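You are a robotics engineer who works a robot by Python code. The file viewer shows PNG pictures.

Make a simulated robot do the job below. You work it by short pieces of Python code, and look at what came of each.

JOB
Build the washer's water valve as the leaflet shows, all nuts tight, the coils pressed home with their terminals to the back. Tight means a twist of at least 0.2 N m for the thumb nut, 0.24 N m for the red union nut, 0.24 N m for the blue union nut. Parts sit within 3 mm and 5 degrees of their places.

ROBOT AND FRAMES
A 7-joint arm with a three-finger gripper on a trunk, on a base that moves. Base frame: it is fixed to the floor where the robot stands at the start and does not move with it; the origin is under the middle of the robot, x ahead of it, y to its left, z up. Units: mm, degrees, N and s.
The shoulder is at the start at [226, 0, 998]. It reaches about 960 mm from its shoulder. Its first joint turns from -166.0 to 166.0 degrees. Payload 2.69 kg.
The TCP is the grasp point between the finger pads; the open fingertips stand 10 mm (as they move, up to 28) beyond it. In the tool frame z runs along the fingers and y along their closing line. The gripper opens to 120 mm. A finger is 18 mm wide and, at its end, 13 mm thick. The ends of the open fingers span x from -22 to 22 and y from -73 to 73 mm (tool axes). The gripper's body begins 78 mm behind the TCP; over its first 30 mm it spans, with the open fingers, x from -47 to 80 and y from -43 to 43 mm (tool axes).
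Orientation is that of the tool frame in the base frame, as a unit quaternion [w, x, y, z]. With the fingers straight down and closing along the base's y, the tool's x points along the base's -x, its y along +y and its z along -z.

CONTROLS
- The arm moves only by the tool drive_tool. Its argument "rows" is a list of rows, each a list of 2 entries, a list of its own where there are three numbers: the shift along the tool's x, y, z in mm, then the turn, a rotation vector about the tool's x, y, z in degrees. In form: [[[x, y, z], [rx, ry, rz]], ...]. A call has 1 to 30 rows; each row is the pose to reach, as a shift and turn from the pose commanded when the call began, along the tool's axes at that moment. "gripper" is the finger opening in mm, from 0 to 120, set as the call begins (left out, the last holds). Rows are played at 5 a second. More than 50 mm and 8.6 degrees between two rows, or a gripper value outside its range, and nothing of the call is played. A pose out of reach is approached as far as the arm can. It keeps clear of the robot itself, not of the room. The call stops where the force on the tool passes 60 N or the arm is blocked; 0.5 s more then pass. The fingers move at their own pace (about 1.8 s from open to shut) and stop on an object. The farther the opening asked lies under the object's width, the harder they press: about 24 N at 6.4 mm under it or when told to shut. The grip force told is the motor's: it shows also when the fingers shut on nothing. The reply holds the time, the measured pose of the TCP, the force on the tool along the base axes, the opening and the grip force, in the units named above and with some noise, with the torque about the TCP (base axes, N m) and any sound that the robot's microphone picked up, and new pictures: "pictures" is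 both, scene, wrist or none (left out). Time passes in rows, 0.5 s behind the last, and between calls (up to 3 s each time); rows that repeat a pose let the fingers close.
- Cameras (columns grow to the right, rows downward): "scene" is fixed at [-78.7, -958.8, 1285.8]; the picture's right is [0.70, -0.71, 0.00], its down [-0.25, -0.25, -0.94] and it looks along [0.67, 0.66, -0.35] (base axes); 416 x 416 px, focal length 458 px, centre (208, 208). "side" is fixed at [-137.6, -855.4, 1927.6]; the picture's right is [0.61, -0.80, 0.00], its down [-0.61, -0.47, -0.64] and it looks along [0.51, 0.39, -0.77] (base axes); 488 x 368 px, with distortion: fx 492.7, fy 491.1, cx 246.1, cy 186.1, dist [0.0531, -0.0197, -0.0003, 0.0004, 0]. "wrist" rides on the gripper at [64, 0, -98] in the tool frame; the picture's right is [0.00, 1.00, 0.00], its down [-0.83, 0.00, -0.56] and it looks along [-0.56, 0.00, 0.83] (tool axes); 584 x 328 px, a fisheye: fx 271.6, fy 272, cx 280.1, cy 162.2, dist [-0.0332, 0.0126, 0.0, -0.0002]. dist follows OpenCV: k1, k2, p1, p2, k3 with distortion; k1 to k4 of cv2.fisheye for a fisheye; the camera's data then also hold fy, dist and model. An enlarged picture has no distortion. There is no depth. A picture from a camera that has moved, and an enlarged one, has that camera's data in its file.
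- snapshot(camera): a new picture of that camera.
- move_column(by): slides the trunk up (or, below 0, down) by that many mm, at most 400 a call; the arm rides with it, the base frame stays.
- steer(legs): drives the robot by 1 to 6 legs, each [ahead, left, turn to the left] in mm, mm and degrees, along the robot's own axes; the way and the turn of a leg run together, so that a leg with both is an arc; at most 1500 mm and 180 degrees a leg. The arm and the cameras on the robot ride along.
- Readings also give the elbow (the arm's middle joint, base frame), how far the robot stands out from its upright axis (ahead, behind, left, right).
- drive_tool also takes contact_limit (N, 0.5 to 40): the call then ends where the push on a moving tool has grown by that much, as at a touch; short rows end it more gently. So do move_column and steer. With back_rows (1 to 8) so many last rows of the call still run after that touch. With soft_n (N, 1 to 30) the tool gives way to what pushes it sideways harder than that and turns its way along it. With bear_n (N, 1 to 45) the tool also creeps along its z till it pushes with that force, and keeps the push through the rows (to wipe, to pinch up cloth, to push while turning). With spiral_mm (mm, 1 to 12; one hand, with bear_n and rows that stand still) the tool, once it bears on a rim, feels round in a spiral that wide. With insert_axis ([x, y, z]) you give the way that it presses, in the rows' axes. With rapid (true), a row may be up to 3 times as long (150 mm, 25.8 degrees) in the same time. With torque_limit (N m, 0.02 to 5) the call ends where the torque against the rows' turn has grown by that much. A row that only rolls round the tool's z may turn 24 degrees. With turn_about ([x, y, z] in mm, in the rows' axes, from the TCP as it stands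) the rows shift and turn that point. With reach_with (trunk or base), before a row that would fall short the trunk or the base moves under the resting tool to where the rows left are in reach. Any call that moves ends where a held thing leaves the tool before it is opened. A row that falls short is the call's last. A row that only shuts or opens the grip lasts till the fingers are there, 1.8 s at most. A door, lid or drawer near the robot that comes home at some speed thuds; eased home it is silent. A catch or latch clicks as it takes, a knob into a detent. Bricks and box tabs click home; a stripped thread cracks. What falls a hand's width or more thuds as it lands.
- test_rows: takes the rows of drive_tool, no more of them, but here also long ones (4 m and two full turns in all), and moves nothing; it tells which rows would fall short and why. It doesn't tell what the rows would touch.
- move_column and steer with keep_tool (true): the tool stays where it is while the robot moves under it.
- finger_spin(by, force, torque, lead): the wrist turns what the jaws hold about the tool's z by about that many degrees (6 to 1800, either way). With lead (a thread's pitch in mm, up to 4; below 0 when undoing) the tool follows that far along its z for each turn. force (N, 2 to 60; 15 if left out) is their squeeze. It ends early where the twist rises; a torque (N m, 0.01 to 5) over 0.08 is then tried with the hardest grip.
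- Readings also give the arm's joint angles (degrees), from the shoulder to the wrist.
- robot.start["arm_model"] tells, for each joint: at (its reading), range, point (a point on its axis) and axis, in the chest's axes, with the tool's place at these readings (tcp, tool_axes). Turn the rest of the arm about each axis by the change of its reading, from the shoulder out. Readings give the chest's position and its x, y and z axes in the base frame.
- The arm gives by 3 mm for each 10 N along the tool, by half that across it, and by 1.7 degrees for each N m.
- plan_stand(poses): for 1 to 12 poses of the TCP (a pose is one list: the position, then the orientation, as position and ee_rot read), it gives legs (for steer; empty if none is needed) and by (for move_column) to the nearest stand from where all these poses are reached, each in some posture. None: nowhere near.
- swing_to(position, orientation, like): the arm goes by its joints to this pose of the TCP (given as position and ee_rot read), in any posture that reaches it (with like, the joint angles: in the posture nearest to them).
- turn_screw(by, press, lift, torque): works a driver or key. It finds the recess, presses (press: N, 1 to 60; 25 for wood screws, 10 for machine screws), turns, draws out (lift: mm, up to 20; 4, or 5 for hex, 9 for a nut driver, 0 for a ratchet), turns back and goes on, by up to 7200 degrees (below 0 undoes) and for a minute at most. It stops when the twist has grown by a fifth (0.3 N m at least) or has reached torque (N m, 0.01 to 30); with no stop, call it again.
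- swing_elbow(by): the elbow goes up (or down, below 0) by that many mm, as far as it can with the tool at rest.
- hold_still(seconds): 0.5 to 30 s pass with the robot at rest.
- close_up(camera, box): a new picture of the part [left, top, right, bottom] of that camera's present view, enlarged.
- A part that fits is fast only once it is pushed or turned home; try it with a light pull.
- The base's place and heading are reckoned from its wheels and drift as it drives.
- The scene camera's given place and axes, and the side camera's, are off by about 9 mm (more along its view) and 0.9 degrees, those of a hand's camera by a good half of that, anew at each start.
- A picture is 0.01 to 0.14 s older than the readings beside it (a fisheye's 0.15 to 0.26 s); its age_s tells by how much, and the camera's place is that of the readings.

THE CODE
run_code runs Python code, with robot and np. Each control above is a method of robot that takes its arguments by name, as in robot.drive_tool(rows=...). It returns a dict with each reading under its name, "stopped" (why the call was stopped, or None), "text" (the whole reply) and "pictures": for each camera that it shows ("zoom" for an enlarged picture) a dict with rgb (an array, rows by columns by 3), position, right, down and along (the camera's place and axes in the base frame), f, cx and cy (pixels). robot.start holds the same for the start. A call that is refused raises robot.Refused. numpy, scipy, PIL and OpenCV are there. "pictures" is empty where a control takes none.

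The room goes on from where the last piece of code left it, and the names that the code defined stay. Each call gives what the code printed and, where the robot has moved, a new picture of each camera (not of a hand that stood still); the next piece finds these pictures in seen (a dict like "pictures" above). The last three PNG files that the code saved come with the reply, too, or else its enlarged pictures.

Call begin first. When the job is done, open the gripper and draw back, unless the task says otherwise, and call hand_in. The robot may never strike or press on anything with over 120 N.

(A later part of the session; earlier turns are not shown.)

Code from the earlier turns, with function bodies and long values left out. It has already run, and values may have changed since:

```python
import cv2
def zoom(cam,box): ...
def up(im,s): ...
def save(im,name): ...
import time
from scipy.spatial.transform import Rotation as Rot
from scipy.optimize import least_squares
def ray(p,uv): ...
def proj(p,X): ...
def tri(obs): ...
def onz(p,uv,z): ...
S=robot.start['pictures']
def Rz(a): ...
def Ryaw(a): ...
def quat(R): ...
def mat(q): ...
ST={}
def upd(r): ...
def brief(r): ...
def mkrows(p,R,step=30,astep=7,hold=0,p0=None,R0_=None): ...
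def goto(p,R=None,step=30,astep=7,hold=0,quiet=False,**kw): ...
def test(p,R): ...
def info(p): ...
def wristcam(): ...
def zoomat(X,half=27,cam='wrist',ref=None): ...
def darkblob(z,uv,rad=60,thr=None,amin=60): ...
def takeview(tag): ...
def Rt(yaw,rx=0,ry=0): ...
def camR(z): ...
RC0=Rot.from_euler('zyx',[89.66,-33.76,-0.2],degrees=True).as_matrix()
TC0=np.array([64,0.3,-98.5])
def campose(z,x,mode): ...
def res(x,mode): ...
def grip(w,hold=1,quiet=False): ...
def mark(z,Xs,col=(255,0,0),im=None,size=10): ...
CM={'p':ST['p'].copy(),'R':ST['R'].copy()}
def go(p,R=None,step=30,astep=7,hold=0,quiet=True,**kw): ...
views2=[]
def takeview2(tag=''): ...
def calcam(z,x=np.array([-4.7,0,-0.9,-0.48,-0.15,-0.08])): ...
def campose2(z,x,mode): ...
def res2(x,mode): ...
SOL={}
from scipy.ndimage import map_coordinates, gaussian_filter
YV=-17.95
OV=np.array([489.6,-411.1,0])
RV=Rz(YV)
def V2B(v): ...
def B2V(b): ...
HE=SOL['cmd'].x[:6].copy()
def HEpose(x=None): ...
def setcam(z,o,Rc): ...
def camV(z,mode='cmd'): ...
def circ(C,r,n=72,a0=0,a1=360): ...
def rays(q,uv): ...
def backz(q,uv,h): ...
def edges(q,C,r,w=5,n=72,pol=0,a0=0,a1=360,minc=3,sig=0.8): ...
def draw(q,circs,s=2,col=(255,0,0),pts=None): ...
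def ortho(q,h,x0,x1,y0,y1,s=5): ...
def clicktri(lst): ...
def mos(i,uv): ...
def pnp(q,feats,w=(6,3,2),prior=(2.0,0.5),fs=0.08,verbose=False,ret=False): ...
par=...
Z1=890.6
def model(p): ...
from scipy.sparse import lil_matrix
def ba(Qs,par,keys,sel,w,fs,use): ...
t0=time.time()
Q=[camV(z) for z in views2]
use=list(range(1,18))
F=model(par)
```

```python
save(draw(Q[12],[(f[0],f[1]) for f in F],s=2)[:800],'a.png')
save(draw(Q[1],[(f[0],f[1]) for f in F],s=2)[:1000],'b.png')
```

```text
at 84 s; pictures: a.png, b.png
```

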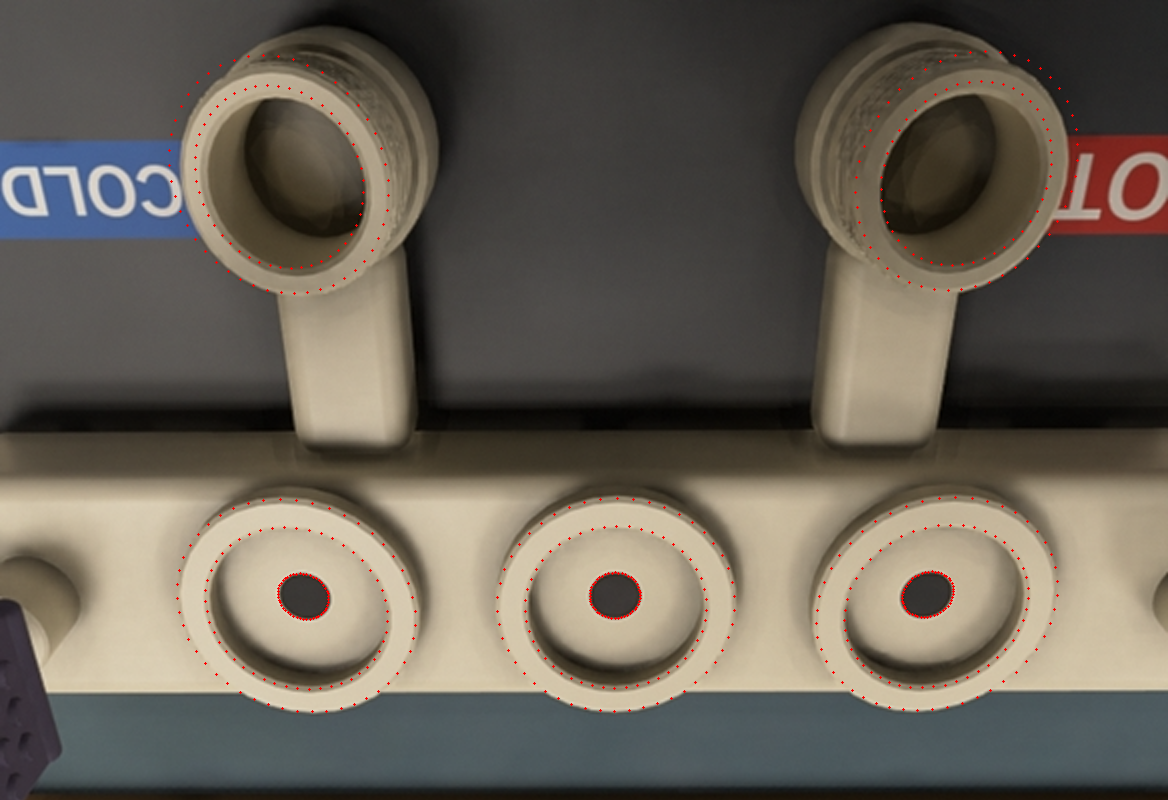

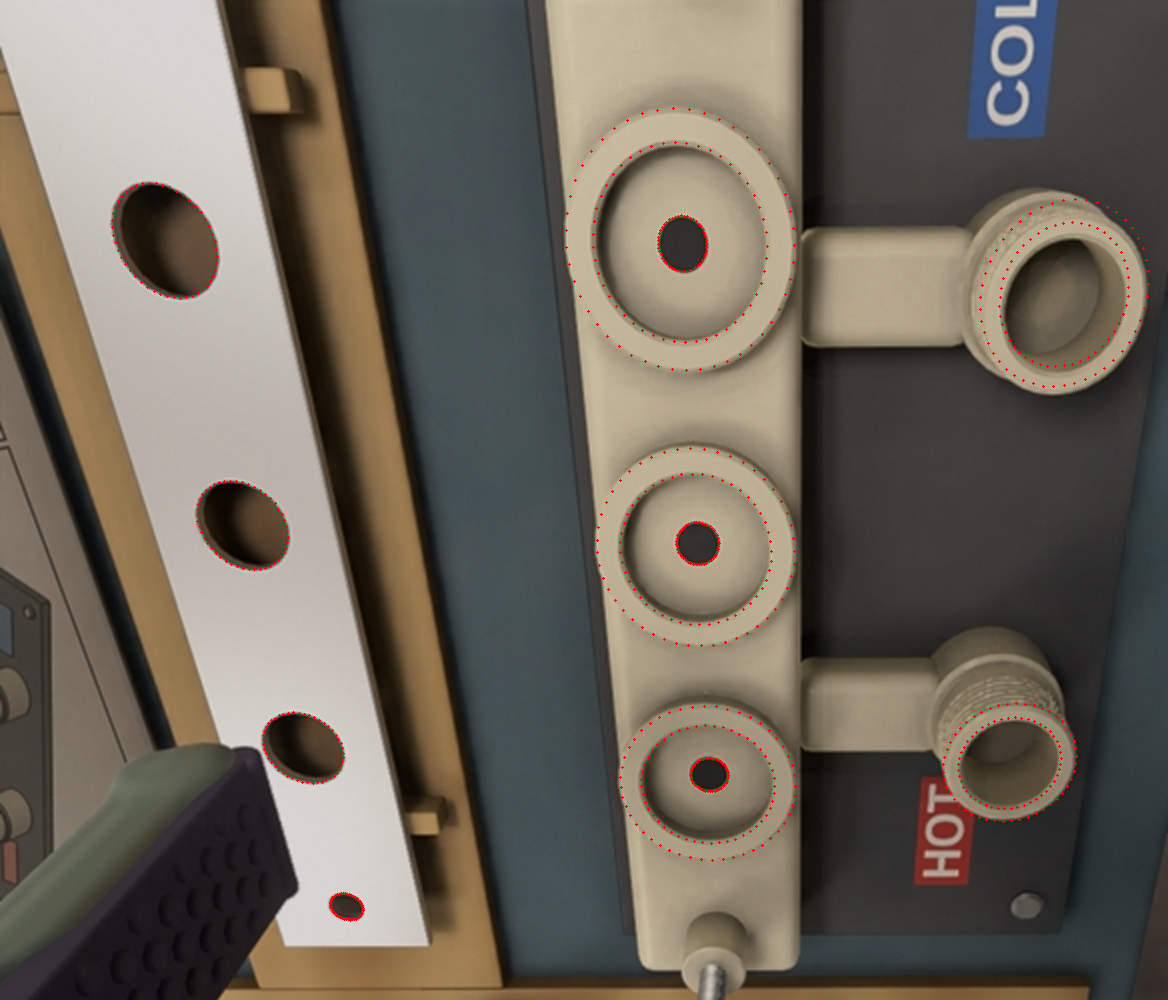

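```python
par.update(xi=-59.3,yi=40.,z3=902.,r4=12.2,r5=9.4,z2=895.3)
for w,fs in((4,.3),(3,.15),(2,.08)):
    ba(Q,par,list(par.keys()),list(range(18)),w,fs,use)
F=model(par)
save(draw(Q[12],[(f[0],f[1]) for f in F],s=2)[:800],'a.png')
# hand-eye from refined poses
def heres(x,mode):
    t,R=HEpose(x[:6]);W=Rot.from_rotvec(x[9:12],degrees=True).as_matrix();o=[]
    for i in use:
        z=views2[i];p,Rr=(z['cp'],z['cR']) if mode=='cmd' else (z['tp'],z['tR'])
        c=np.array([0,0,1000.])
        pv=W@(B2V(p)-c)+c+x[6:9];Rv=W@RV.T@Rr
        Rq=camR(Q[i])@R.T;pq=Q[i]['position']-Rq@t
        o+=list((pq-pv)/0.5)+list(Rot.from_matrix(Rq@Rv.T).as_rotvec(degrees=True)/0.1)
    return np.array(o)
for mode in('cmd','tcp'):
    s=least_squares(heres,np.r_[HE,np.zeros(6)],args=(mode,))
    print(mode,s.x,np.sqrt(np.diag(np.linalg.inv(s.jac.T@s.jac))));print(s.fun.reshape(-1,6)*[.5,.5,.5,.1,.1,.1]);SOL['he'+mode]=s
```

```text
med 0.098 {'r1': 3.89, 'z2': 894.87, 'r2': 17.94, 'r3': 13.41, 'xi': -59.57, 'yi': 39.87, 'z3': 902.86, 'r4': 12.23, 'r5': 9.53, 'xp': 89.2, 'yp': -0.03, 'ap': 0.01, 'z4': 877.55, 'r6': 8.51, 'r7': 3.82, 'ys': 90.09}
med 0.075 {'r1': 3.89, 'z2': 894.94, 'r2': 17.99, 'r3': 13.42, 'xi': -59.59, 'yi': 39.9, 'z3': 903.0, 'r4': 12.2, 'r5': 9.6, 'xp': 89.16, 'yp': -0.02, 'ap': 0.02, 'z4': 877.75, 'r6': 8.51, 'r7': 3.82, 'ys': 90.11}
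med 0.059 {'r1': 3.89, 'z2': 895.01, 'r2': 18.03, 'r3': 13.41, 'xi': -59.6, 'yi': 39.95, 'z3': 902.93, 'r4': 12.19, 'r5': 9.65, 'xp': 89.09, 'yp': -0.02, 'ap': 0.01, 'z4': 877.91, 'r6': 8.51, 'r7': 3.82, 'ys': 90.1}
cmd [-0.44 -4.64  0.55 -0.33 -0.38  0.2  -0.17  0.18  1.49 -0.02  0.05 -0.09] [0.25 0.3  0.84 0.05 0.1  0.13 0.24 0.24 0.84 0.05 0.05 0.16]
[[-0.06 -0.01  0.19 -0.04  0.03 -0.16]
 [ 0.29  0.24 -0.26  0.05 -0.02 -0.02]
 [-0.1   0.18  0.06  0.03 -0.04  0.11]
 [-0.09 -0.11  0.15  0.01 -0.02  0.09]
 [ 0.29 -0.1   0.21  0.02  0.    0.1 ]
 [-0.14  0.48  0.05  0.18 -0.01  0.19]
 [-0.08  0.25 -0.53 -0.07  0.18  0.22]
 [ 0.43  0.02  0.15  0.08 -0.14 -0.  ]
 [ 0.02 -0.01 -0.19  0.08  0.04 -0.07]
 [-0.34  0.48  0.48 -0.04 -0.01 -0.06]
 [ 0.14 -0.48  0.01 -0.07 -0.03 -0.06]
 [-0.16 -0.17 -0.15 -0.04  0.   -0.07]
 [-0.13 -0.01 -0.43 -0.05  0.01 -0.07]
 [ 0.5  -0.    0.51 -0.03 -0.01 -0.05]
 [ 0.24 -0.35 -0.82 -0.08  0.02 -0.06]
 [-0.15  0.15  0.24 -0.   -0.01 -0.04]
 [-0.67 -0.56  0.32 -0.05  0.   -0.06]]
tcp [-0.45 -4.29 -0.46 -0.31 -0.26  0.06  0.02  0.08  0.64 -0.04  0.06  0.13] [0.25 0.31 0.84 0.05 0.1  0.13 0.24 0.24 0.84 0.05 0.05 0.16]
[[ 0.81  0.05  0.65  0.    0.   -0.01]
 [ 0.17  0.22 -0.3  -0.06  0.14 -0.02]
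 [ 0.47 -0.84  0.12  0.    0.05  0.01]
 [ 0.39 -0.77  0.21  0.   -0.02  0.03]
 [ 0.26 -0.75  0.27  0.07  0.12  0.02]
 [ 0.47 -0.64  0.24 -0.15 -0.03  0.03]
 [ 0.24 -0.52 -0.73 -0.07 -0.07  0.03]
 [ 0.12  0.43 -1.16 -0.    0.   -0.01]
 [-0.45  1.17 -1.56  0.03 -0.05 -0.08]
 [-0.18  0.06  1.04  0.07 -0.01 -0.05]
 [-0.61  0.57 -0.03 -0.07 -0.05 -0.04]
 [ 0.11  0.4   0.61  0.07 -0.   -0.05]
 [-0.22  0.03 -0.38  0.06  0.01 -0.05]
 [-1.05 -0.32  0.28 -0.04 -0.03 -0.04]
 [ 0.41 -0.33  0.43  0.03  0.02  0.07]
 [ 0.17  1.37 -0.39 -0.01 -0.03  0.09]
 [-1.1  -0.12  0.69  0.06 -0.    0.07]]
at 84 s; pictures: a.png
```

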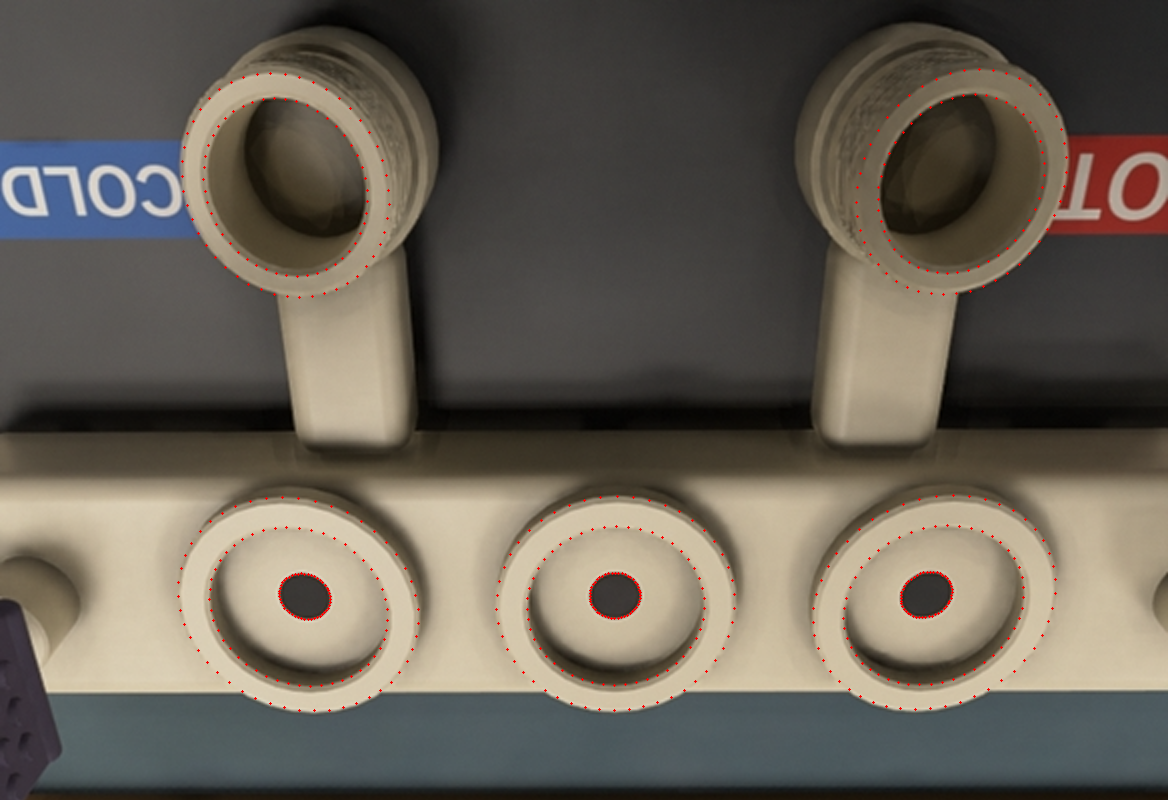

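```python
HE=np.array([-0.44,-4.6,0.3,-0.33,-0.36,0.17]);OV=OV+RV@np.array([0.17,-0.18,-1.25])
def camT(z):
    t,R=HEpose();return setcam(z,t,R)
def zoomT(Xt,half,ref=None):
    ref=ref or REFW
    u,v=proj(camT(ref),Xt)[0];H,W=ref['rgb'].shape[:2]
    u=np.clip(u,half,W-half);v=np.clip(v,half,H-half)
    z=zoom('wrist',[u-half,v-half,u+half,v+half])
    z['tp']=ST['p'].copy();z['tR']=ST['R'].copy();z['cp']=CM['p'].copy();z['cR']=CM['R'].copy();z['gap']=ST['r']['finger_gap']
    return z
REFW=wristcam()
FZ={}
for g in (120,80,50,30,15):
    grip(g,3,quiet=True)
    zt=28-18*(g/120)**2
    FZ[g]=(zoomT([0,-g/2,zt-8],49),zoomT([5,g/2,zt-8],49))
ims=[]
for g in(120,50,15):
    zt=28-18*(g/120)**2;a,b=FZ[g];gg=a['gap']
    ims.append(np.vstack([mark(camT(a),[[x,-gg/2,z] for x in(-9,9) for z in (zt,zt-10)]),mark(camT(b),[[x,gg/2,z] for x in(-22,-4,4,22) for z in (zt,zt-10)])]))
save(np.hstack(ims),'a.png')
```

```text
at 90 s; pictures: scene, wrist, side, a.png
```

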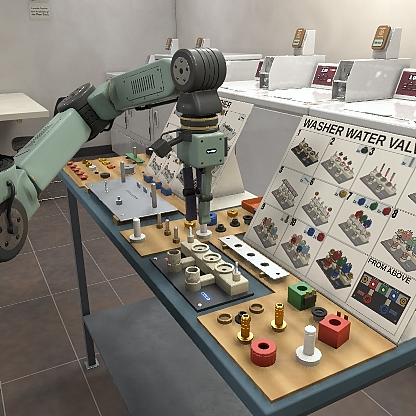

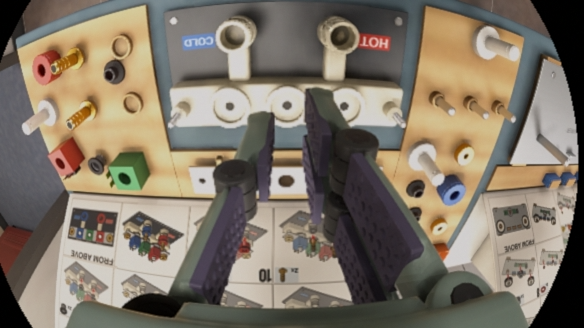

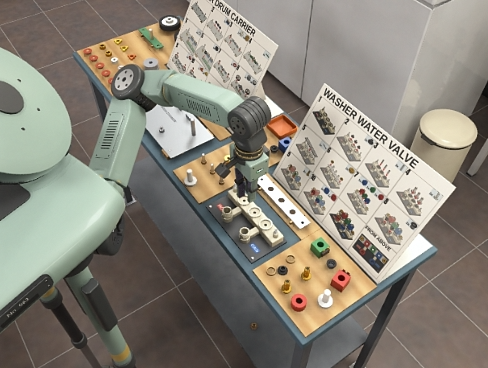

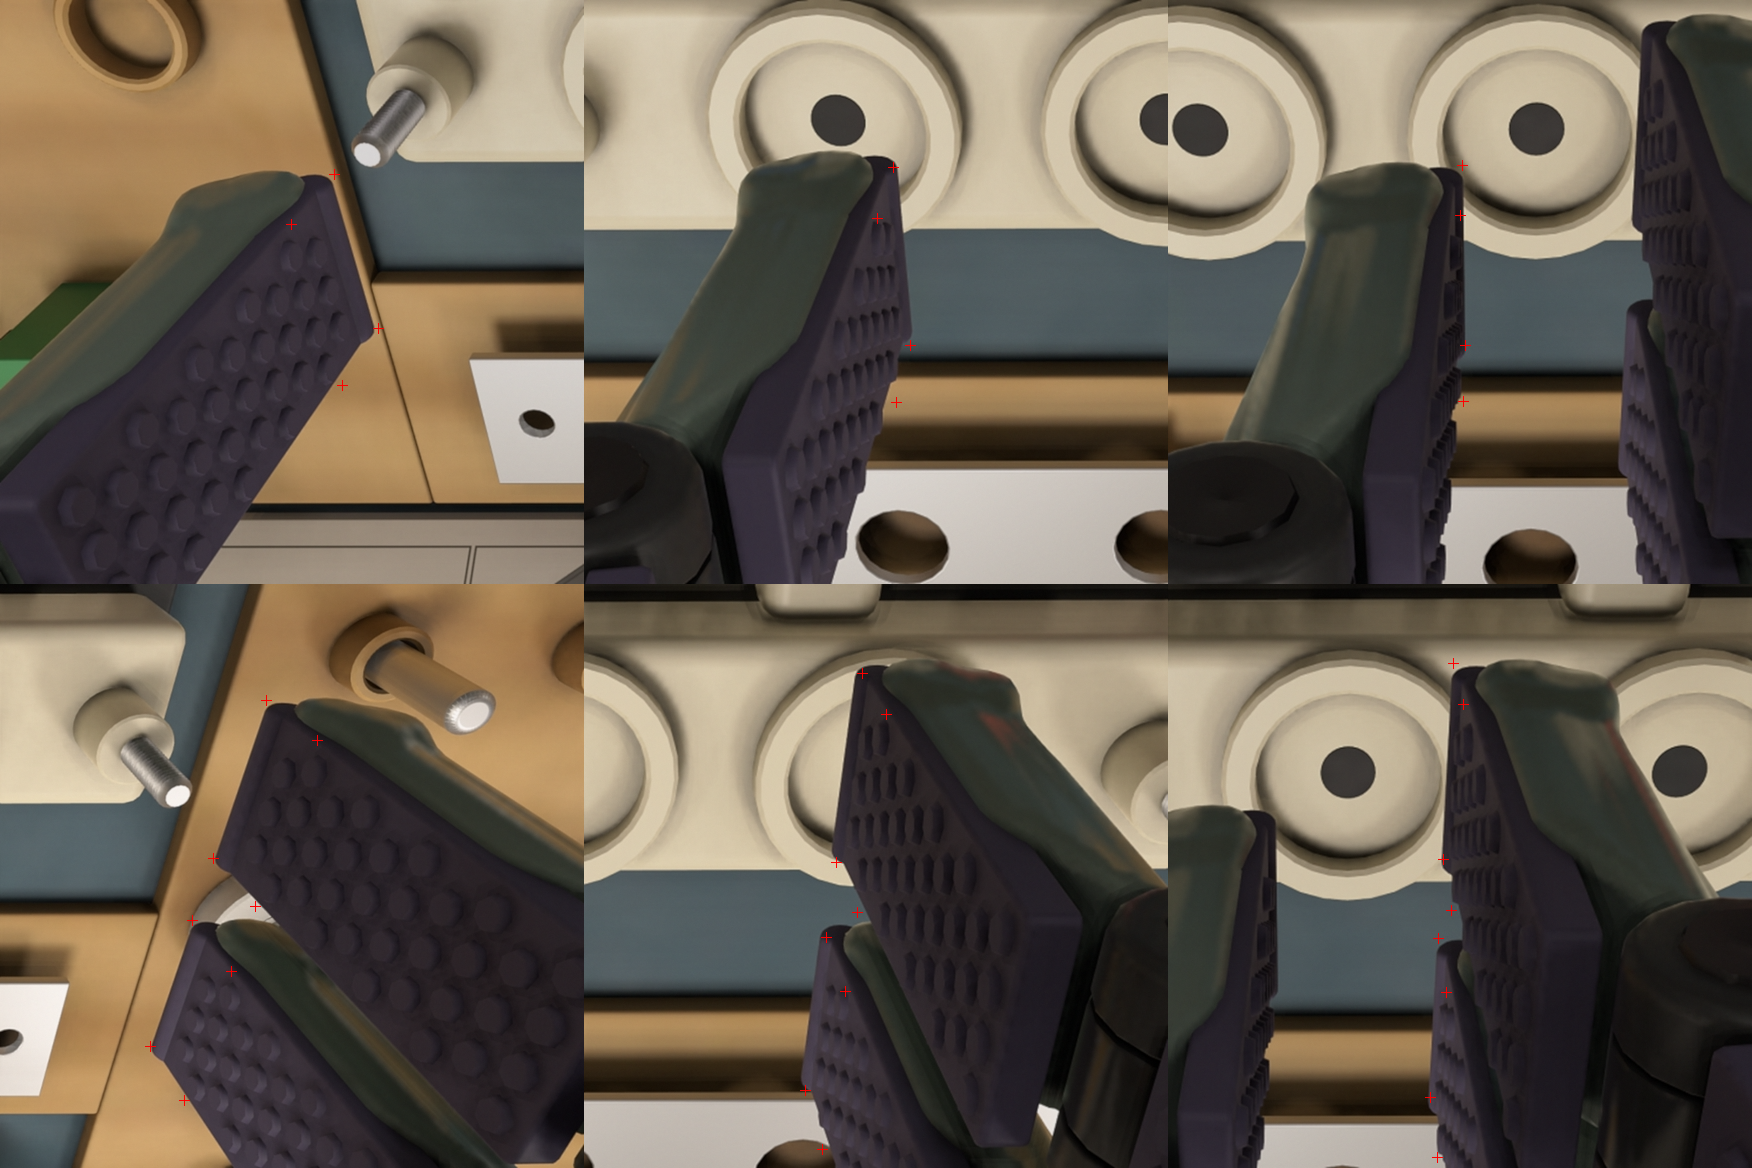

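```python
def ztip(g): return 28-(62.8-np.sqrt(62.8**2-(g/2-16)**2))
def RVy(yaw): return Ryaw(yaw+YV)
def goV(x,y,z,yaw=None,**kw):
    R=None if yaw is None else (RVy(yaw) if np.isscalar(yaw) else RV@yaw)
    return go(V2B([x,y,z]),R,**kw)
def testV(x,y,z,yaw): 
    return robot.test_rows(rows=mkrows(V2B([x,y,z]),RVy(yaw),60,12,0,CM['p'],CM['R']))['text']
def cV(): return B2V(CM['p'])
def mV(): return B2V(ST['p'])
def look(Xv,half=49,settle=0.0):
    """zoomed wrist picture round valve-frame point; camera pose in V from command"""
    if settle: upd(robot.hold_still(seconds=settle))
    Xt=CM['R'].T@(V2B(Xv)-CM['p'])
    z=zoomT(Xt,half);return camV(z)
# bring tracked command's orientation in line with the readings
s=SOL['hecmd'].x;print(s[9:])
grip(120,2)
SV={}
for name,(x,y,z,yaw),c in [('L1',(-40,180,1010,0),(-20,180,875)),('L2',(60,185,1010,0),(90,185,875)),('L3',(120,190,1030,0),(160,180,875))]:
    print(testV(x,y,z,yaw));goV(x,y,z,yaw);SV[name]=look(c,100,0.5);print(ST['r']['elbow'],mV()-cV())
save(np.hstack([SV[k]['rgb'] for k in('L1','L2','L3')]),'a.png')
```

```text
[-0.02  0.05 -0.09]
t 91.7 p [470.0, -405.8, 999.5] F [-0.1, -0.4, -0.4] M [0.0, -0.01, 0.0] gap 119.5 gf 0.0 stop None
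every row is in reach
[356.7, 81.4, 1133.8] [-0.05 -1.22  0.25]
every row is in reach
[411.2, 30.6, 1135.3] [ 0.64 -2.3   0.35]
every row is in reach
[441.4, -10.0, 1142.2] [-0.08 -1.44 -0.35]
at 97 s; pictures: scene, wrist, side, a.png
```

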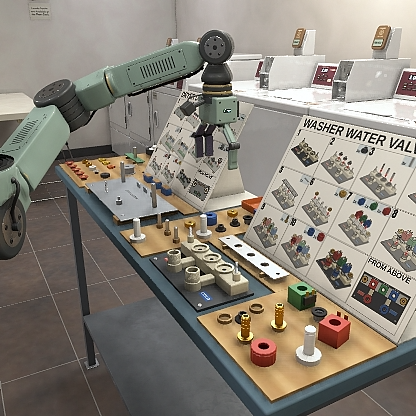

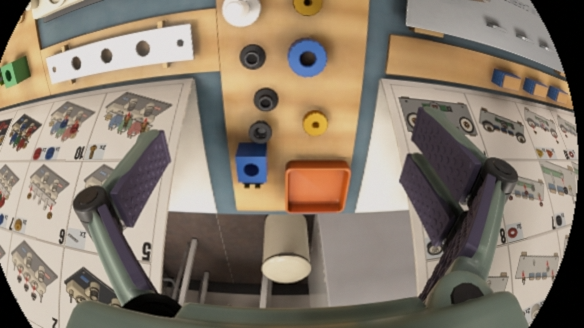

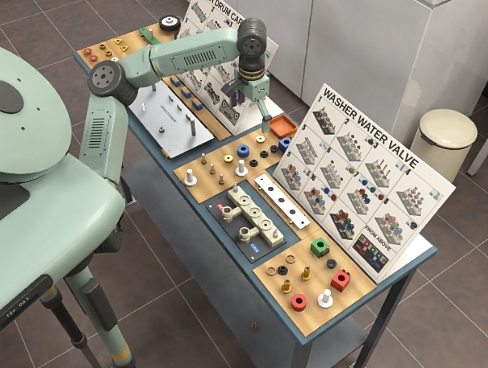

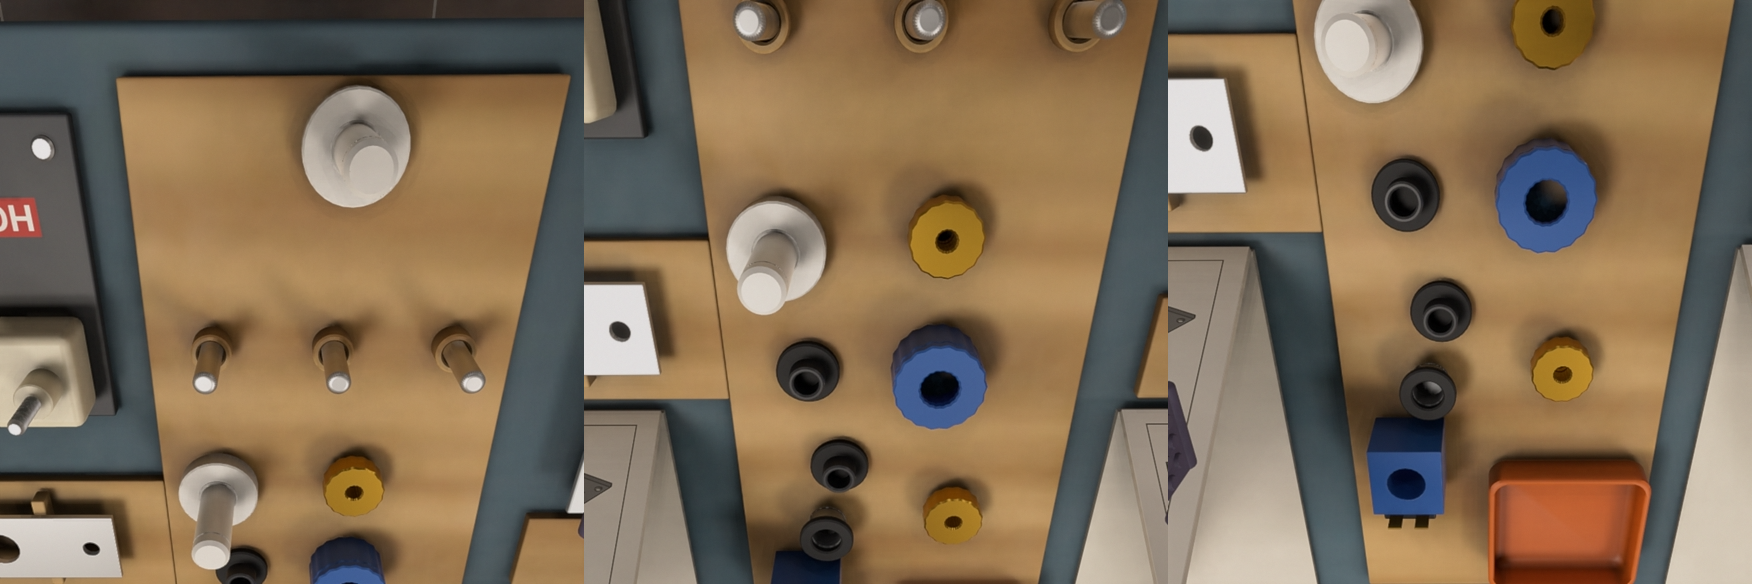

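```python
for name,(x,y,z,yaw),c in [('L4',(90,150,1030,70),(120,180,875)),('L5',(0,130,1010,90),(10,180,875)),('R0',(10,-120,1020,90),(0,-100,875)),('R1',(-30,-190,1010,0),(-10,-190,875)),('R2',(30,-200,1010,0),(60,-200,875)),('R3',(20,-150,1010,-70),(20,-200,875))]:
    t=testV(x,y,z,yaw);print(t)
    if not t.startswith('every'): continue
    goV(x,y,z,yaw);SV[name]=look(c,100,0.5);print(ST['r']['elbow'],mV()-cV(),ST['r']['joint angles'])
save(np.hstack([SV[k]['rgb'] for k in('L4','L5','R0')]),'a.png')
save(np.hstack([SV[k]['rgb'] for k in('R1','R2','R3') if k in SV]),'b.png')
```

```text
every row is in reach
[423.8, -8.3, 1170.5] [-0.17 -0.3   0.05] [-42.0, 116.6, 73.0, 95.4, 61.2, 102.7, 67.7]
every row is in reach
[386.5, 33.5, 1167.2] [ 0.42 -0.55  0.25] [-52.4, 115.7, 65.4, 114.8, 56.1, 99.0, 37.5]
every row is in reach
[486.8, -179.6, 1163.9] [-1.17 -0.73  0.05] [-9.1, 115.7, 71.3, 101.1, 60.6, 101.5, 9.1]
every row is in reach
[502.5, -258.5, 1118.5] [-0.28 -0.48 -0.35] [5.0, 107.4, 67.2, 100.6, 67.6, 108.0, 85.6]
every row is in reach
[494.2, -265.4, 1130.3] [-1.83 -0.87 -0.85] [6.9, 109.7, 72.7, 89.4, 69.6, 106.5, 96.0]
every row is in reach
[507.2, -220.8, 1116.7] [-0.73 -0.36  0.15] [-0.8, 107.2, 68.0, 97.3, 69.0, 108.5, 165.0]
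at 113 s; pictures: scene, wrist, side, a.png, b.png
```

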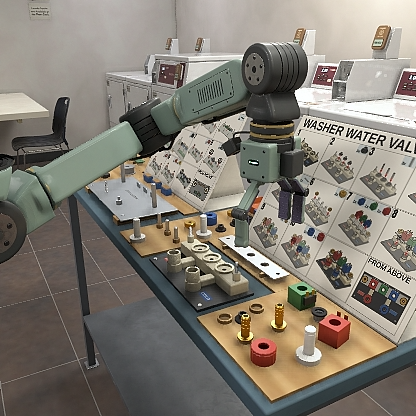

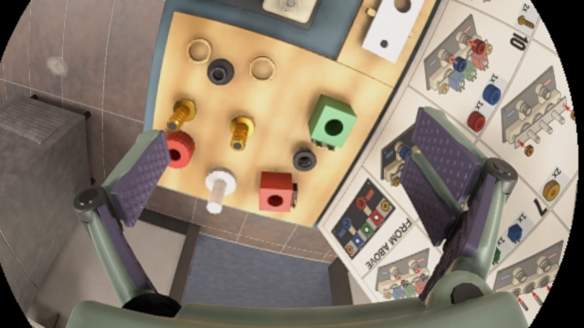

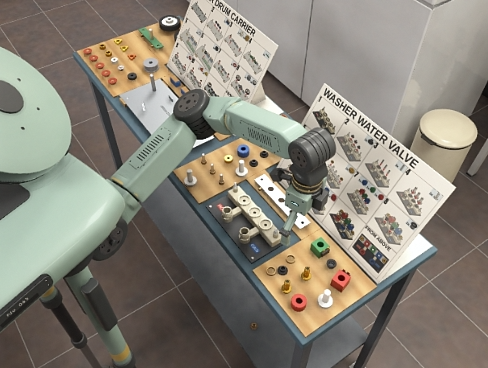

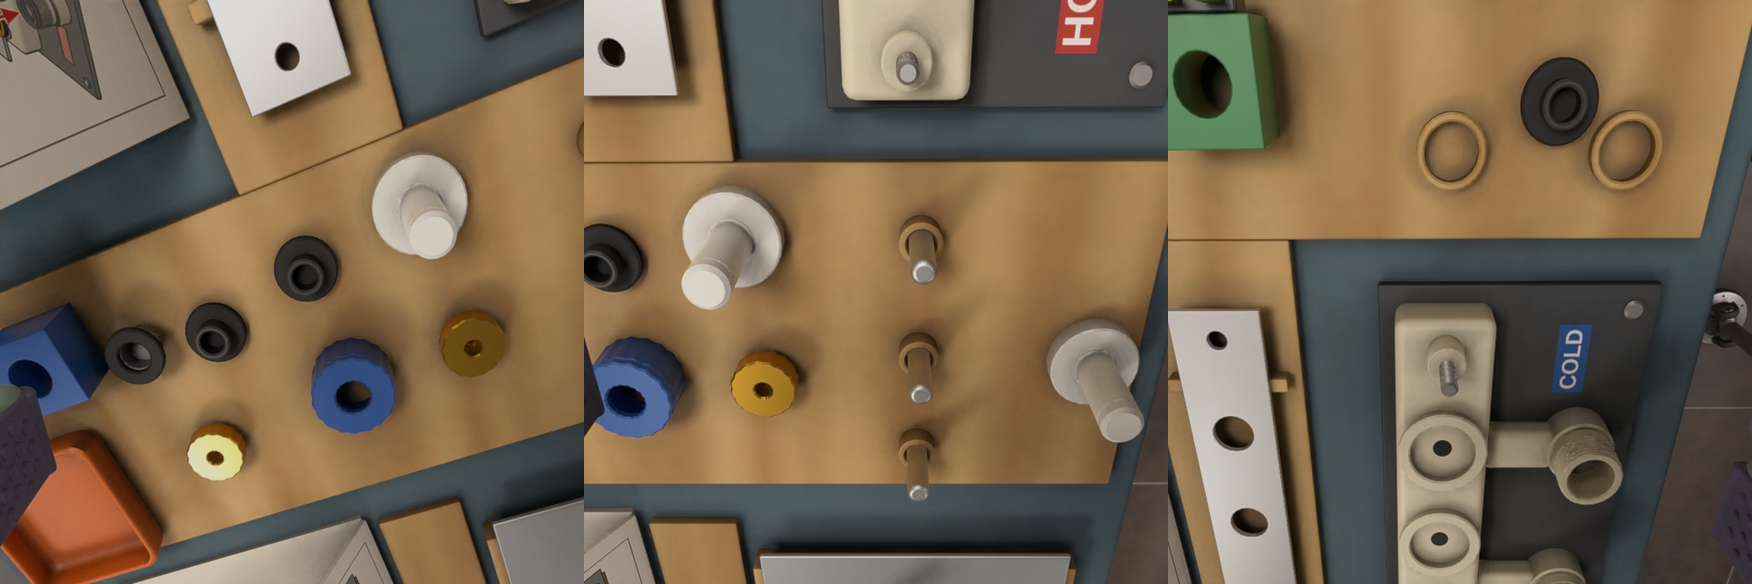

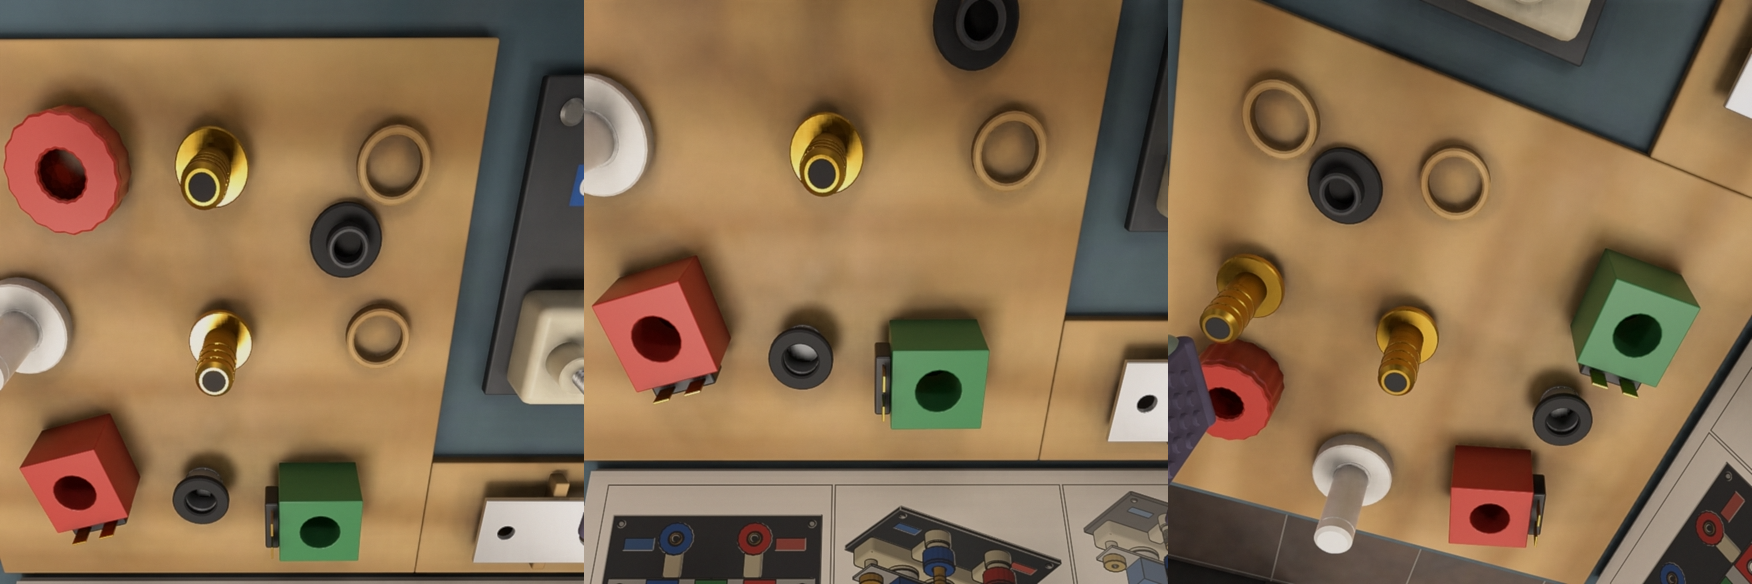

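```python
CL={'tubeA':{'L1':(372,172),'L5':(538,424)},'tubeB':{'L1':(210,553),'L2':(179,292),'L3':(179,47),'L4':(433,236),'L5':(122,287)},
'pl1':{'L1':(205,383),'L2':(162,21),'L5':(339,272)},'pl2':{'L1':(338,383),'L2':(345,20),'L5':(336,395)},'pl3':{'L1':(473,383),'L2':(527,19),'L5':(334,493)},
'th1':{'L1':(353,492),'L2':(363,241),'L3':(385,21),'L4':(473,348),'L5':(179,390)},'th2':{'L2':(369,522),'L3':(394,374),'L4':(215,457)},
'bnut':{'L2':(355,389),'L3':(378,203),'L4':(352,396)},'d1':{'L2':(222,381),'L3':(235,202),'L4':(306,275)},'d2':{'L2':(256,476),'L3':(273,319),'L4':(214,339)},
's1':{'L2':(243,539),'L3':(260,394),'L4':(134,356)},'bcoil':{'L3':(238,484),'L4':(30,378)},'d3':{'R0':(397,101),'R1':(347,245),'R2':(398,19),'R3':(172,192)},
'barb1':{'R1':(202,187),'R3':(50,326)},'barb2':{'R1':(212,381),'R2':(237,174),'R3':(227,382)},'rnut':{'R1':(62,173),'R3':(55,402)},
'rcoil':{'R1':(75,492),'R2':(70,339),'R3':(321,518)},'gcoil':{'R1':(320,531),'R2':(354,391),'R3':(469,335),'R0':(35,84)},'s2':{'R1':(201,499),'R2':(216,360),'R3':(394,420)},
'ring1':{'R0':(458,150),'R1':(393,166),'R3':(112,119)},'ring2':{'R0':(284,151),'R1':(378,335),'R2':(425,150),'R3':(287,184)},
'matL_corner':{'L1':(117,77),},'matcross':{'L1':(163,481),'L2':(125,240),'L3':(129,33),'L4':(402,128),'L5':(150,161)},'leafL':{'L2':(78,411),'L3':(87,247),'L4':(189,118)},'leaf2R':{'L2':(537,410),'L4':(362,520),'L3':(574,245)}}
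PT={}
for k,v in CL.items():
    if len(v)>1:
        PT[k],e=tri([(SV[a],uv) for a,uv in v.items()]);print(k,PT[k],e)
print('tubeC',backz(SV['R3'],(164,540),PT['tubeB'][2]))
def fixedzoom(cam,Xv,half):
    return zoomat(V2B(Xv),half=half,cam=cam,ref=S[cam])
A=[fixedzoom('scene',c,34) for c in[(-20,190,885),(130,170,880),(0,40,895),(0,-150,885),(60,-230,885),(-40,-250,885)]]
save(np.vstack([np.hstack([mark(z,[V2B(p) for p in PT.values()]) for z in A[i:i+3]]) for i in(0,3)]),'a.png')
```

```text
tubeA [-75.04 201.89 915.02] [0.15, 0.15]
tubeB [ 62.04 150.49 914.39] [0.77, 0.94, 0.9, 0.24, 0.44]
pl1 [ -5.25 151.06 901.32] [0.24, 0.23, 0.39]
pl2 [ -5.34 198.29 901.4 ] [0.64, 0.46, 0.4]
pl3 [ -5.44 245.61 901.08] [0.58, 0.66, 0.19]
th1 [ 56.41 209.69 879.75] [0.45, 0.82, 0.47, 0.3, 0.49]
th2 [179.18 221.79 879.35] [0.81, 0.68, 0.19]
bnut [109.22 210.13 886.45] [0.66, 0.48, 0.2]
d1 [110.45 158.96 877.39] [0.72, 0.55, 0.43]
d2 [156.01 171.31 876.18] [1.07, 0.46, 0.65]
s1 [188.36 165.1  880.26] [0.85, 0.72, 0.26]
bcoil [224.48 154.35 895.54] [0.21, 0.21]
d3 [ -36.17 -169.35  877.16] [0.47, 0.23, 0.62, 0.25]
barb1 [ -60.4  -215.02  908.97] [0.3, 0.3]
barb2 [  -0.18 -215.34  909.58] [0.21, 0.41, 0.42]
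rnut [ -60.72 -260.81  887.55] [0.13, 0.13]
rcoil [  54.86 -275.04  896.08] [0.38, 0.64, 0.45]
gcoil [  74.86 -175.61  896.2 ] [0.28, 0.47, 0.23, 0.35]
s2 [  69.09 -226.62  881.54] [0.45, 0.67, 0.32]
ring1 [ -60.37 -155.03  871.14] [0.23, 0.21, 0.35]
ring2 [  -0.62 -154.91  870.41] [0.34, 0.49, 0.23, 0.41]
matcross [ 59.87 125.06 865.46] [0.32, 0.78, 0.49, 0.65, 0.25]
leafL [131.46  95.86 862.56] [0.68, 0.66, 0.53]
leaf2R [130.9  291.57 863.22] [0.68, 0.62, 0.96]
tubeC [[  -5.47 -291.43  914.39]]
at 113 s; pictures: a.png
```

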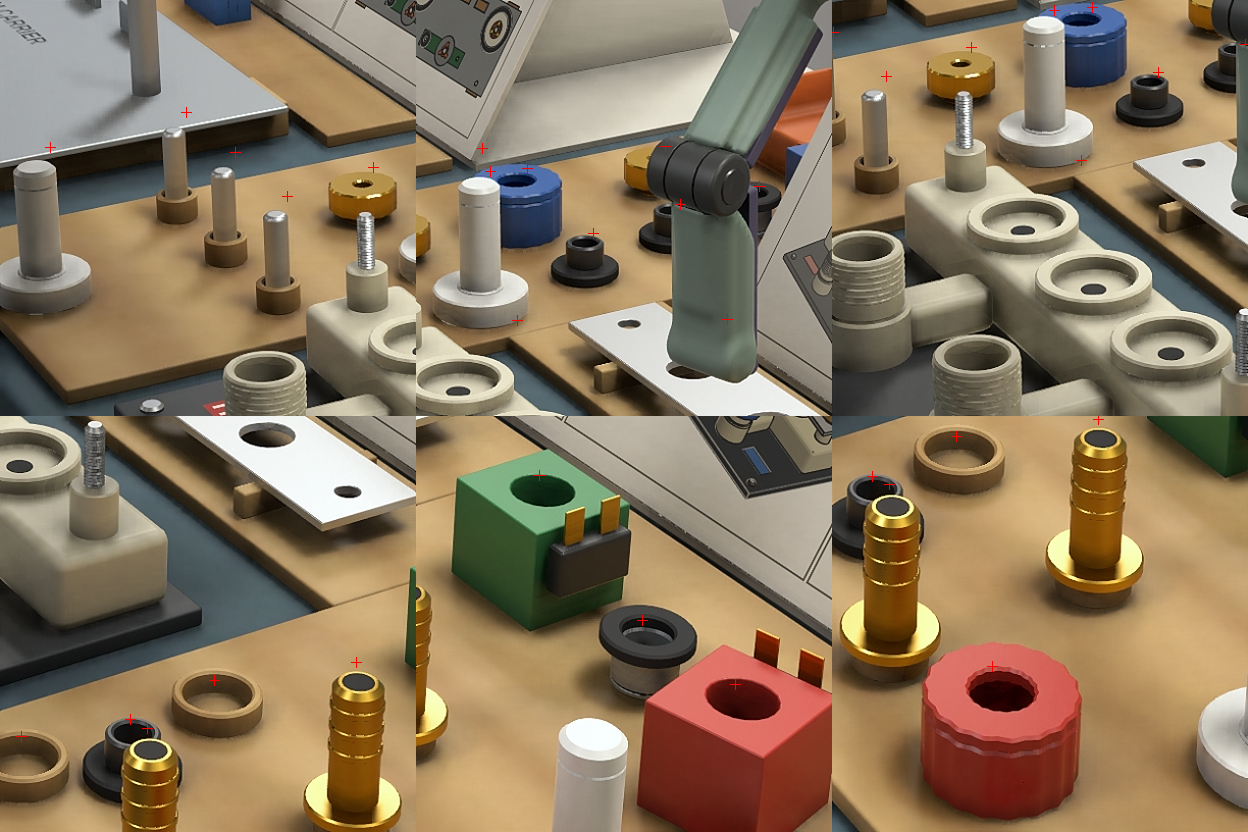

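```python
PT['tubeC']=np.array([-5.5,-291.4,914.6])
ob=[(0,PT['tubeA'],(34,167)),(0,PT['pl3'],(174,131)),(0,PT['pl2'],(222,172)),(0,PT['pl1'],(275,215)),(0,PT['th1'],(363,184)),(1,PT['tubeB'],(63,185)),(1,PT['bnut'],(101,180)),(1,PT['d1'],(167,245)),
(2,(0,48,Z1),(191,231)),(2,(0,0,Z1),(262,290)),(2,(0,-48,Z1),(337,353)),(2,(89.1,90.1,877.9),(362,163)),(2,(-59.6,40,903),(34,248)),(2,(-59.6,-40,903),(145,354)),
(3,(0,-48,Z1),(19,50)),(3,(89.1,-90.1,877.9),(348,75)),(3,PT['barb2'],(357,265)),(3,PT['barb1'],(150,334)),(4,PT['gcoil'],(126,75)),(4,PT['s2'],(232,216)),(4,PT['rcoil'],(327,283)),(5,PT['rnut'],(168,275)),(5,PT['barb2'],(268,22))]
FIX={'scene':np.zeros(6),'side':np.zeros(6)}
def fixcam(z,cam,x=None):
    x=FIX[cam] if x is None else x
    return setcam(z,B2V(S[cam]['position'])+x[:3],Rot.from_rotvec(x[3:],degrees=True).as_matrix()@RV.T@camR(S[cam]))
def rs(x): return np.r_[np.concatenate([proj(fixcam(A[i],'scene',x),X)[0]-uv for i,X,uv in ob]),x[:3]/10]
s=least_squares(rs,np.zeros(6),loss='soft_l1');FIX['scene']=s.x;print(s.x,s.fun)
def flook(cam,Xv,half=None):
    half=half or (34.7 if cam=='scene' else 30.7)
    ref=fixcam(S[cam],cam);u,v=proj(ref,Xv)[0];H,W=ref['rgb'].shape[:2]
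    hw=half*W/H
    u=np.clip(u,hw,W-hw);v=np.clip(v,half,H-half)
    return fixcam(zoom(cam,[u-hw,v-half,u+hw,v+half]),cam)
goV(-20,-150,1040,0)
Bz=[flook('side',c) for c in[(-20,190,885),(130,170,880),(0,40,895),(40,-230,885)]]
save(np.vstack([np.hstack([mark(z,[p for p in PT.values()]) for z in Bz[i:i+2]]) for i in(0,2)]),'a.png')
```

```text
[ 3.59  7.2   3.17  0.39  0.8  -0.59] [ 3.22  3.24 -0.13  0.7   1.39 -0.47  1.76  0.45 -0.33 -0.73  0.13  1.27 -0.15  1.25  1.48  1.24 -0.91 -0.99 -1.43 -1.3   0.77  0.   -1.06 -1.15 -3.02 -2.29
 -0.36 -1.49 -0.53 -0.5  -1.65 -0.19  2.22  0.44  0.51  2.4  -0.58 -3.   -0.01  1.42 -0.22 -0.87 -0.24  1.39  1.22 -0.06  0.36  0.72  0.32]
at 115 s; pictures: scene, wrist, side, a.png
```

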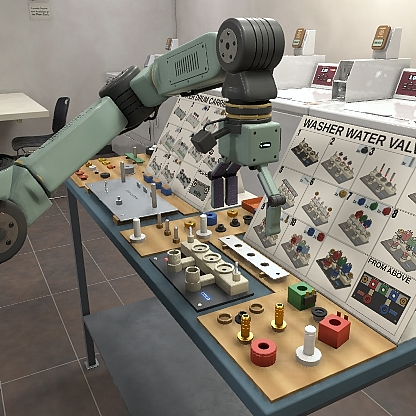

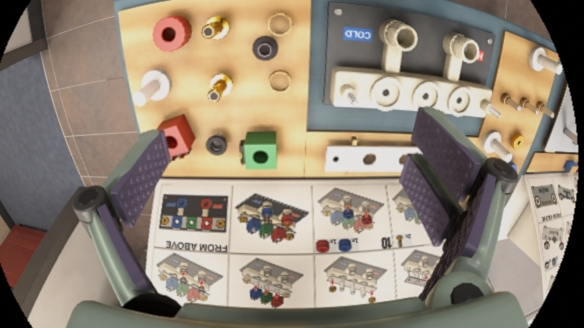

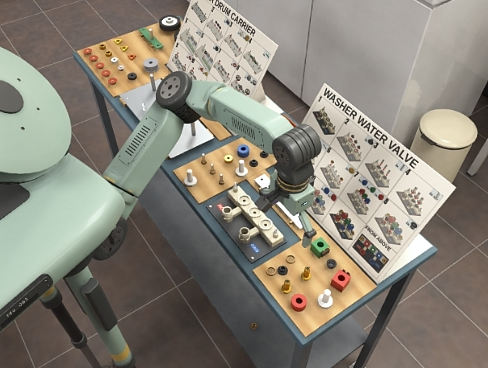

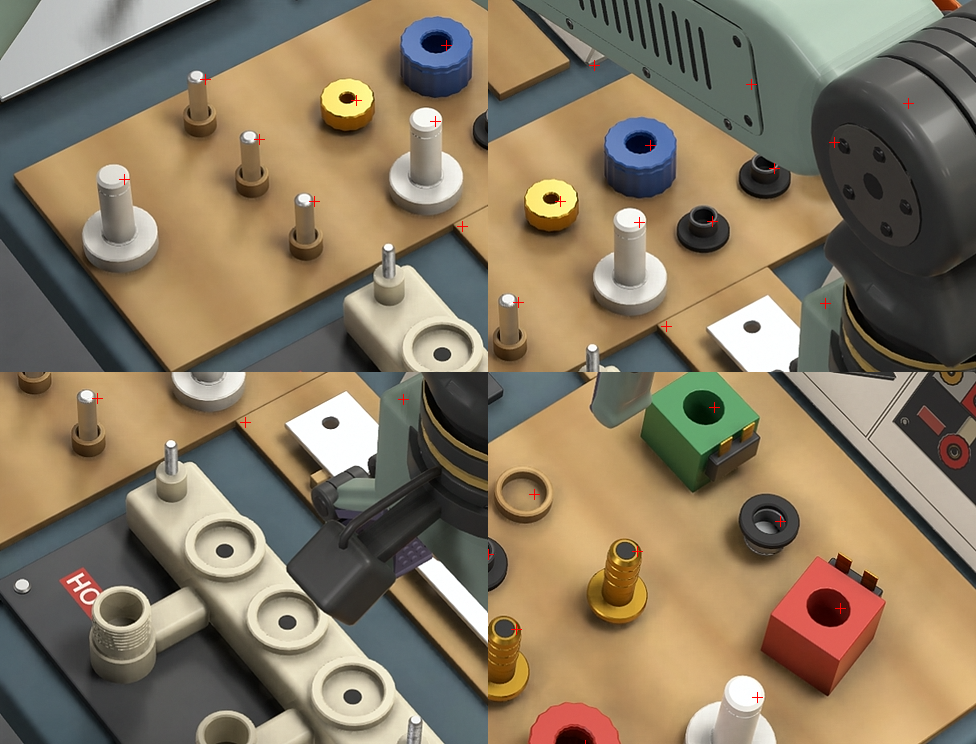

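```python
ob2=[(0,PT['tubeA'],(113,175)),(0,PT['pl3'],(196,76)),(0,PT['pl2'],(249,136)),(0,PT['pl1'],(304,199)),(0,PT['th1'],(347,97)),(0,PT['tubeB'],(425,118)),(0,PT['bnut'],(436,41)),(1,PT['d1'],(215,214)),
(2,(0,48,Z1),(224,179)),(2,(0,0,Z1),(287,250)),(2,(0,-48,Z1),(352,324)),(2,(89.1,90.1,877.9),(331,51)),(2,(-59.6,40,903),(121,232)),(3,PT['gcoil'],(215,35)),(3,PT['rcoil'],(339,235)),(3,PT['barb2'],(137,178)),(3,PT['s2'],(281,146))]
def rs(x): return np.r_[np.concatenate([proj(fixcam(Bz[i],'side',x),X)[0]-uv for i,X,uv in ob2]),x[:3]/10]
s=least_squares(rs,np.zeros(6),loss='soft_l1');FIX['side']=s.x;print(s.x,s.fun)
ZM=866.0
# side-elevation rectification: plane through the part's axis, facing the camera
def elev(q,C,z0,z1,hw=25,s=8,grid=True):
    d=np.array([C[0],C[1],0])-q['position']*[1,1,0];d/=np.linalg.norm(d);rt=np.array([d[1],-d[0],0])
    zs=np.arange(z1,z0,-1/s);us=np.arange(-hw,hw,1/s)
    Z,U=np.meshgrid(zs,us,indexing='ij');P=np.array([C[0],C[1],0])+U.reshape(-1,1)*rt+Z.reshape(-1,1)*[0,0,1]
    uv=proj(q,P).astype(np.float32)
    im=cv2.remap(q['rgb'],uv[:,0].reshape(Z.shape),uv[:,1].reshape(Z.shape),cv2.INTER_CUBIC)
    if grid:
        for zz in range(int(np.ceil(z0/5)*5),int(z1)+1,5):
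            y=int(round((z1-zz)*s));cv2.line(im,(0,y),(10,y),(255,255,0),1);cv2.line(im,(im.shape[1]//2-3,y),(im.shape[1]//2+3,y),(0,255,255),1);cv2.putText(im,str(zz),(12,y+4),0,.35,(255,255,0),1)
        for u in range(-int(hw//5)*5,int(hw)+1,5):
            x=int(round((u+hw)*s));cv2.line(im,(x,0),(x,8 if u else 20),(255,255,0),1)
    return im
goV(0,-100,1080,0)
ims=[]
for k in ['tubeB','pl1','d1','th1','barb2','s2','rnut','gcoil']:
    q=flook('scene',PT[k]*[1,1,0]+[0,0,890]);ims.append(elev(q,PT[k],855,925,24,8))
save(np.vstack([np.hstack(ims[:4]),np.hstack(ims[4:])]),'a.png')
ims=[]
for C in [(0,90,0),(0,0,0),(-59.6,-40,0),(89.1,-90.1,0)]:
    q=flook('scene',np.array(C)+[0,0,895]);ims.append(elev(q,C,855,930,24,8))
save(np.hstack(ims),'b.png')
```

```text
[ 5.16  1.59  3.55 -0.27  0.11 -0.  ] [ 1.07  0.68 -0.17 -0.76  0.09 -0.41  0.21 -0.42  0.   -0.24  0.47  0.33  0.43  0.46  0.03  3.39 -0.28 -0.84 -0.78 -0.24 -0.8   0.18 -1.39 -1.18 -0.1   2.85
 -0.44 -1.63  0.87 -0.06  0.62 -0.05 -0.1   1.35  0.52  0.16  0.36]
at 116 s; pictures: scene, wrist, side, a.png, b.png
```

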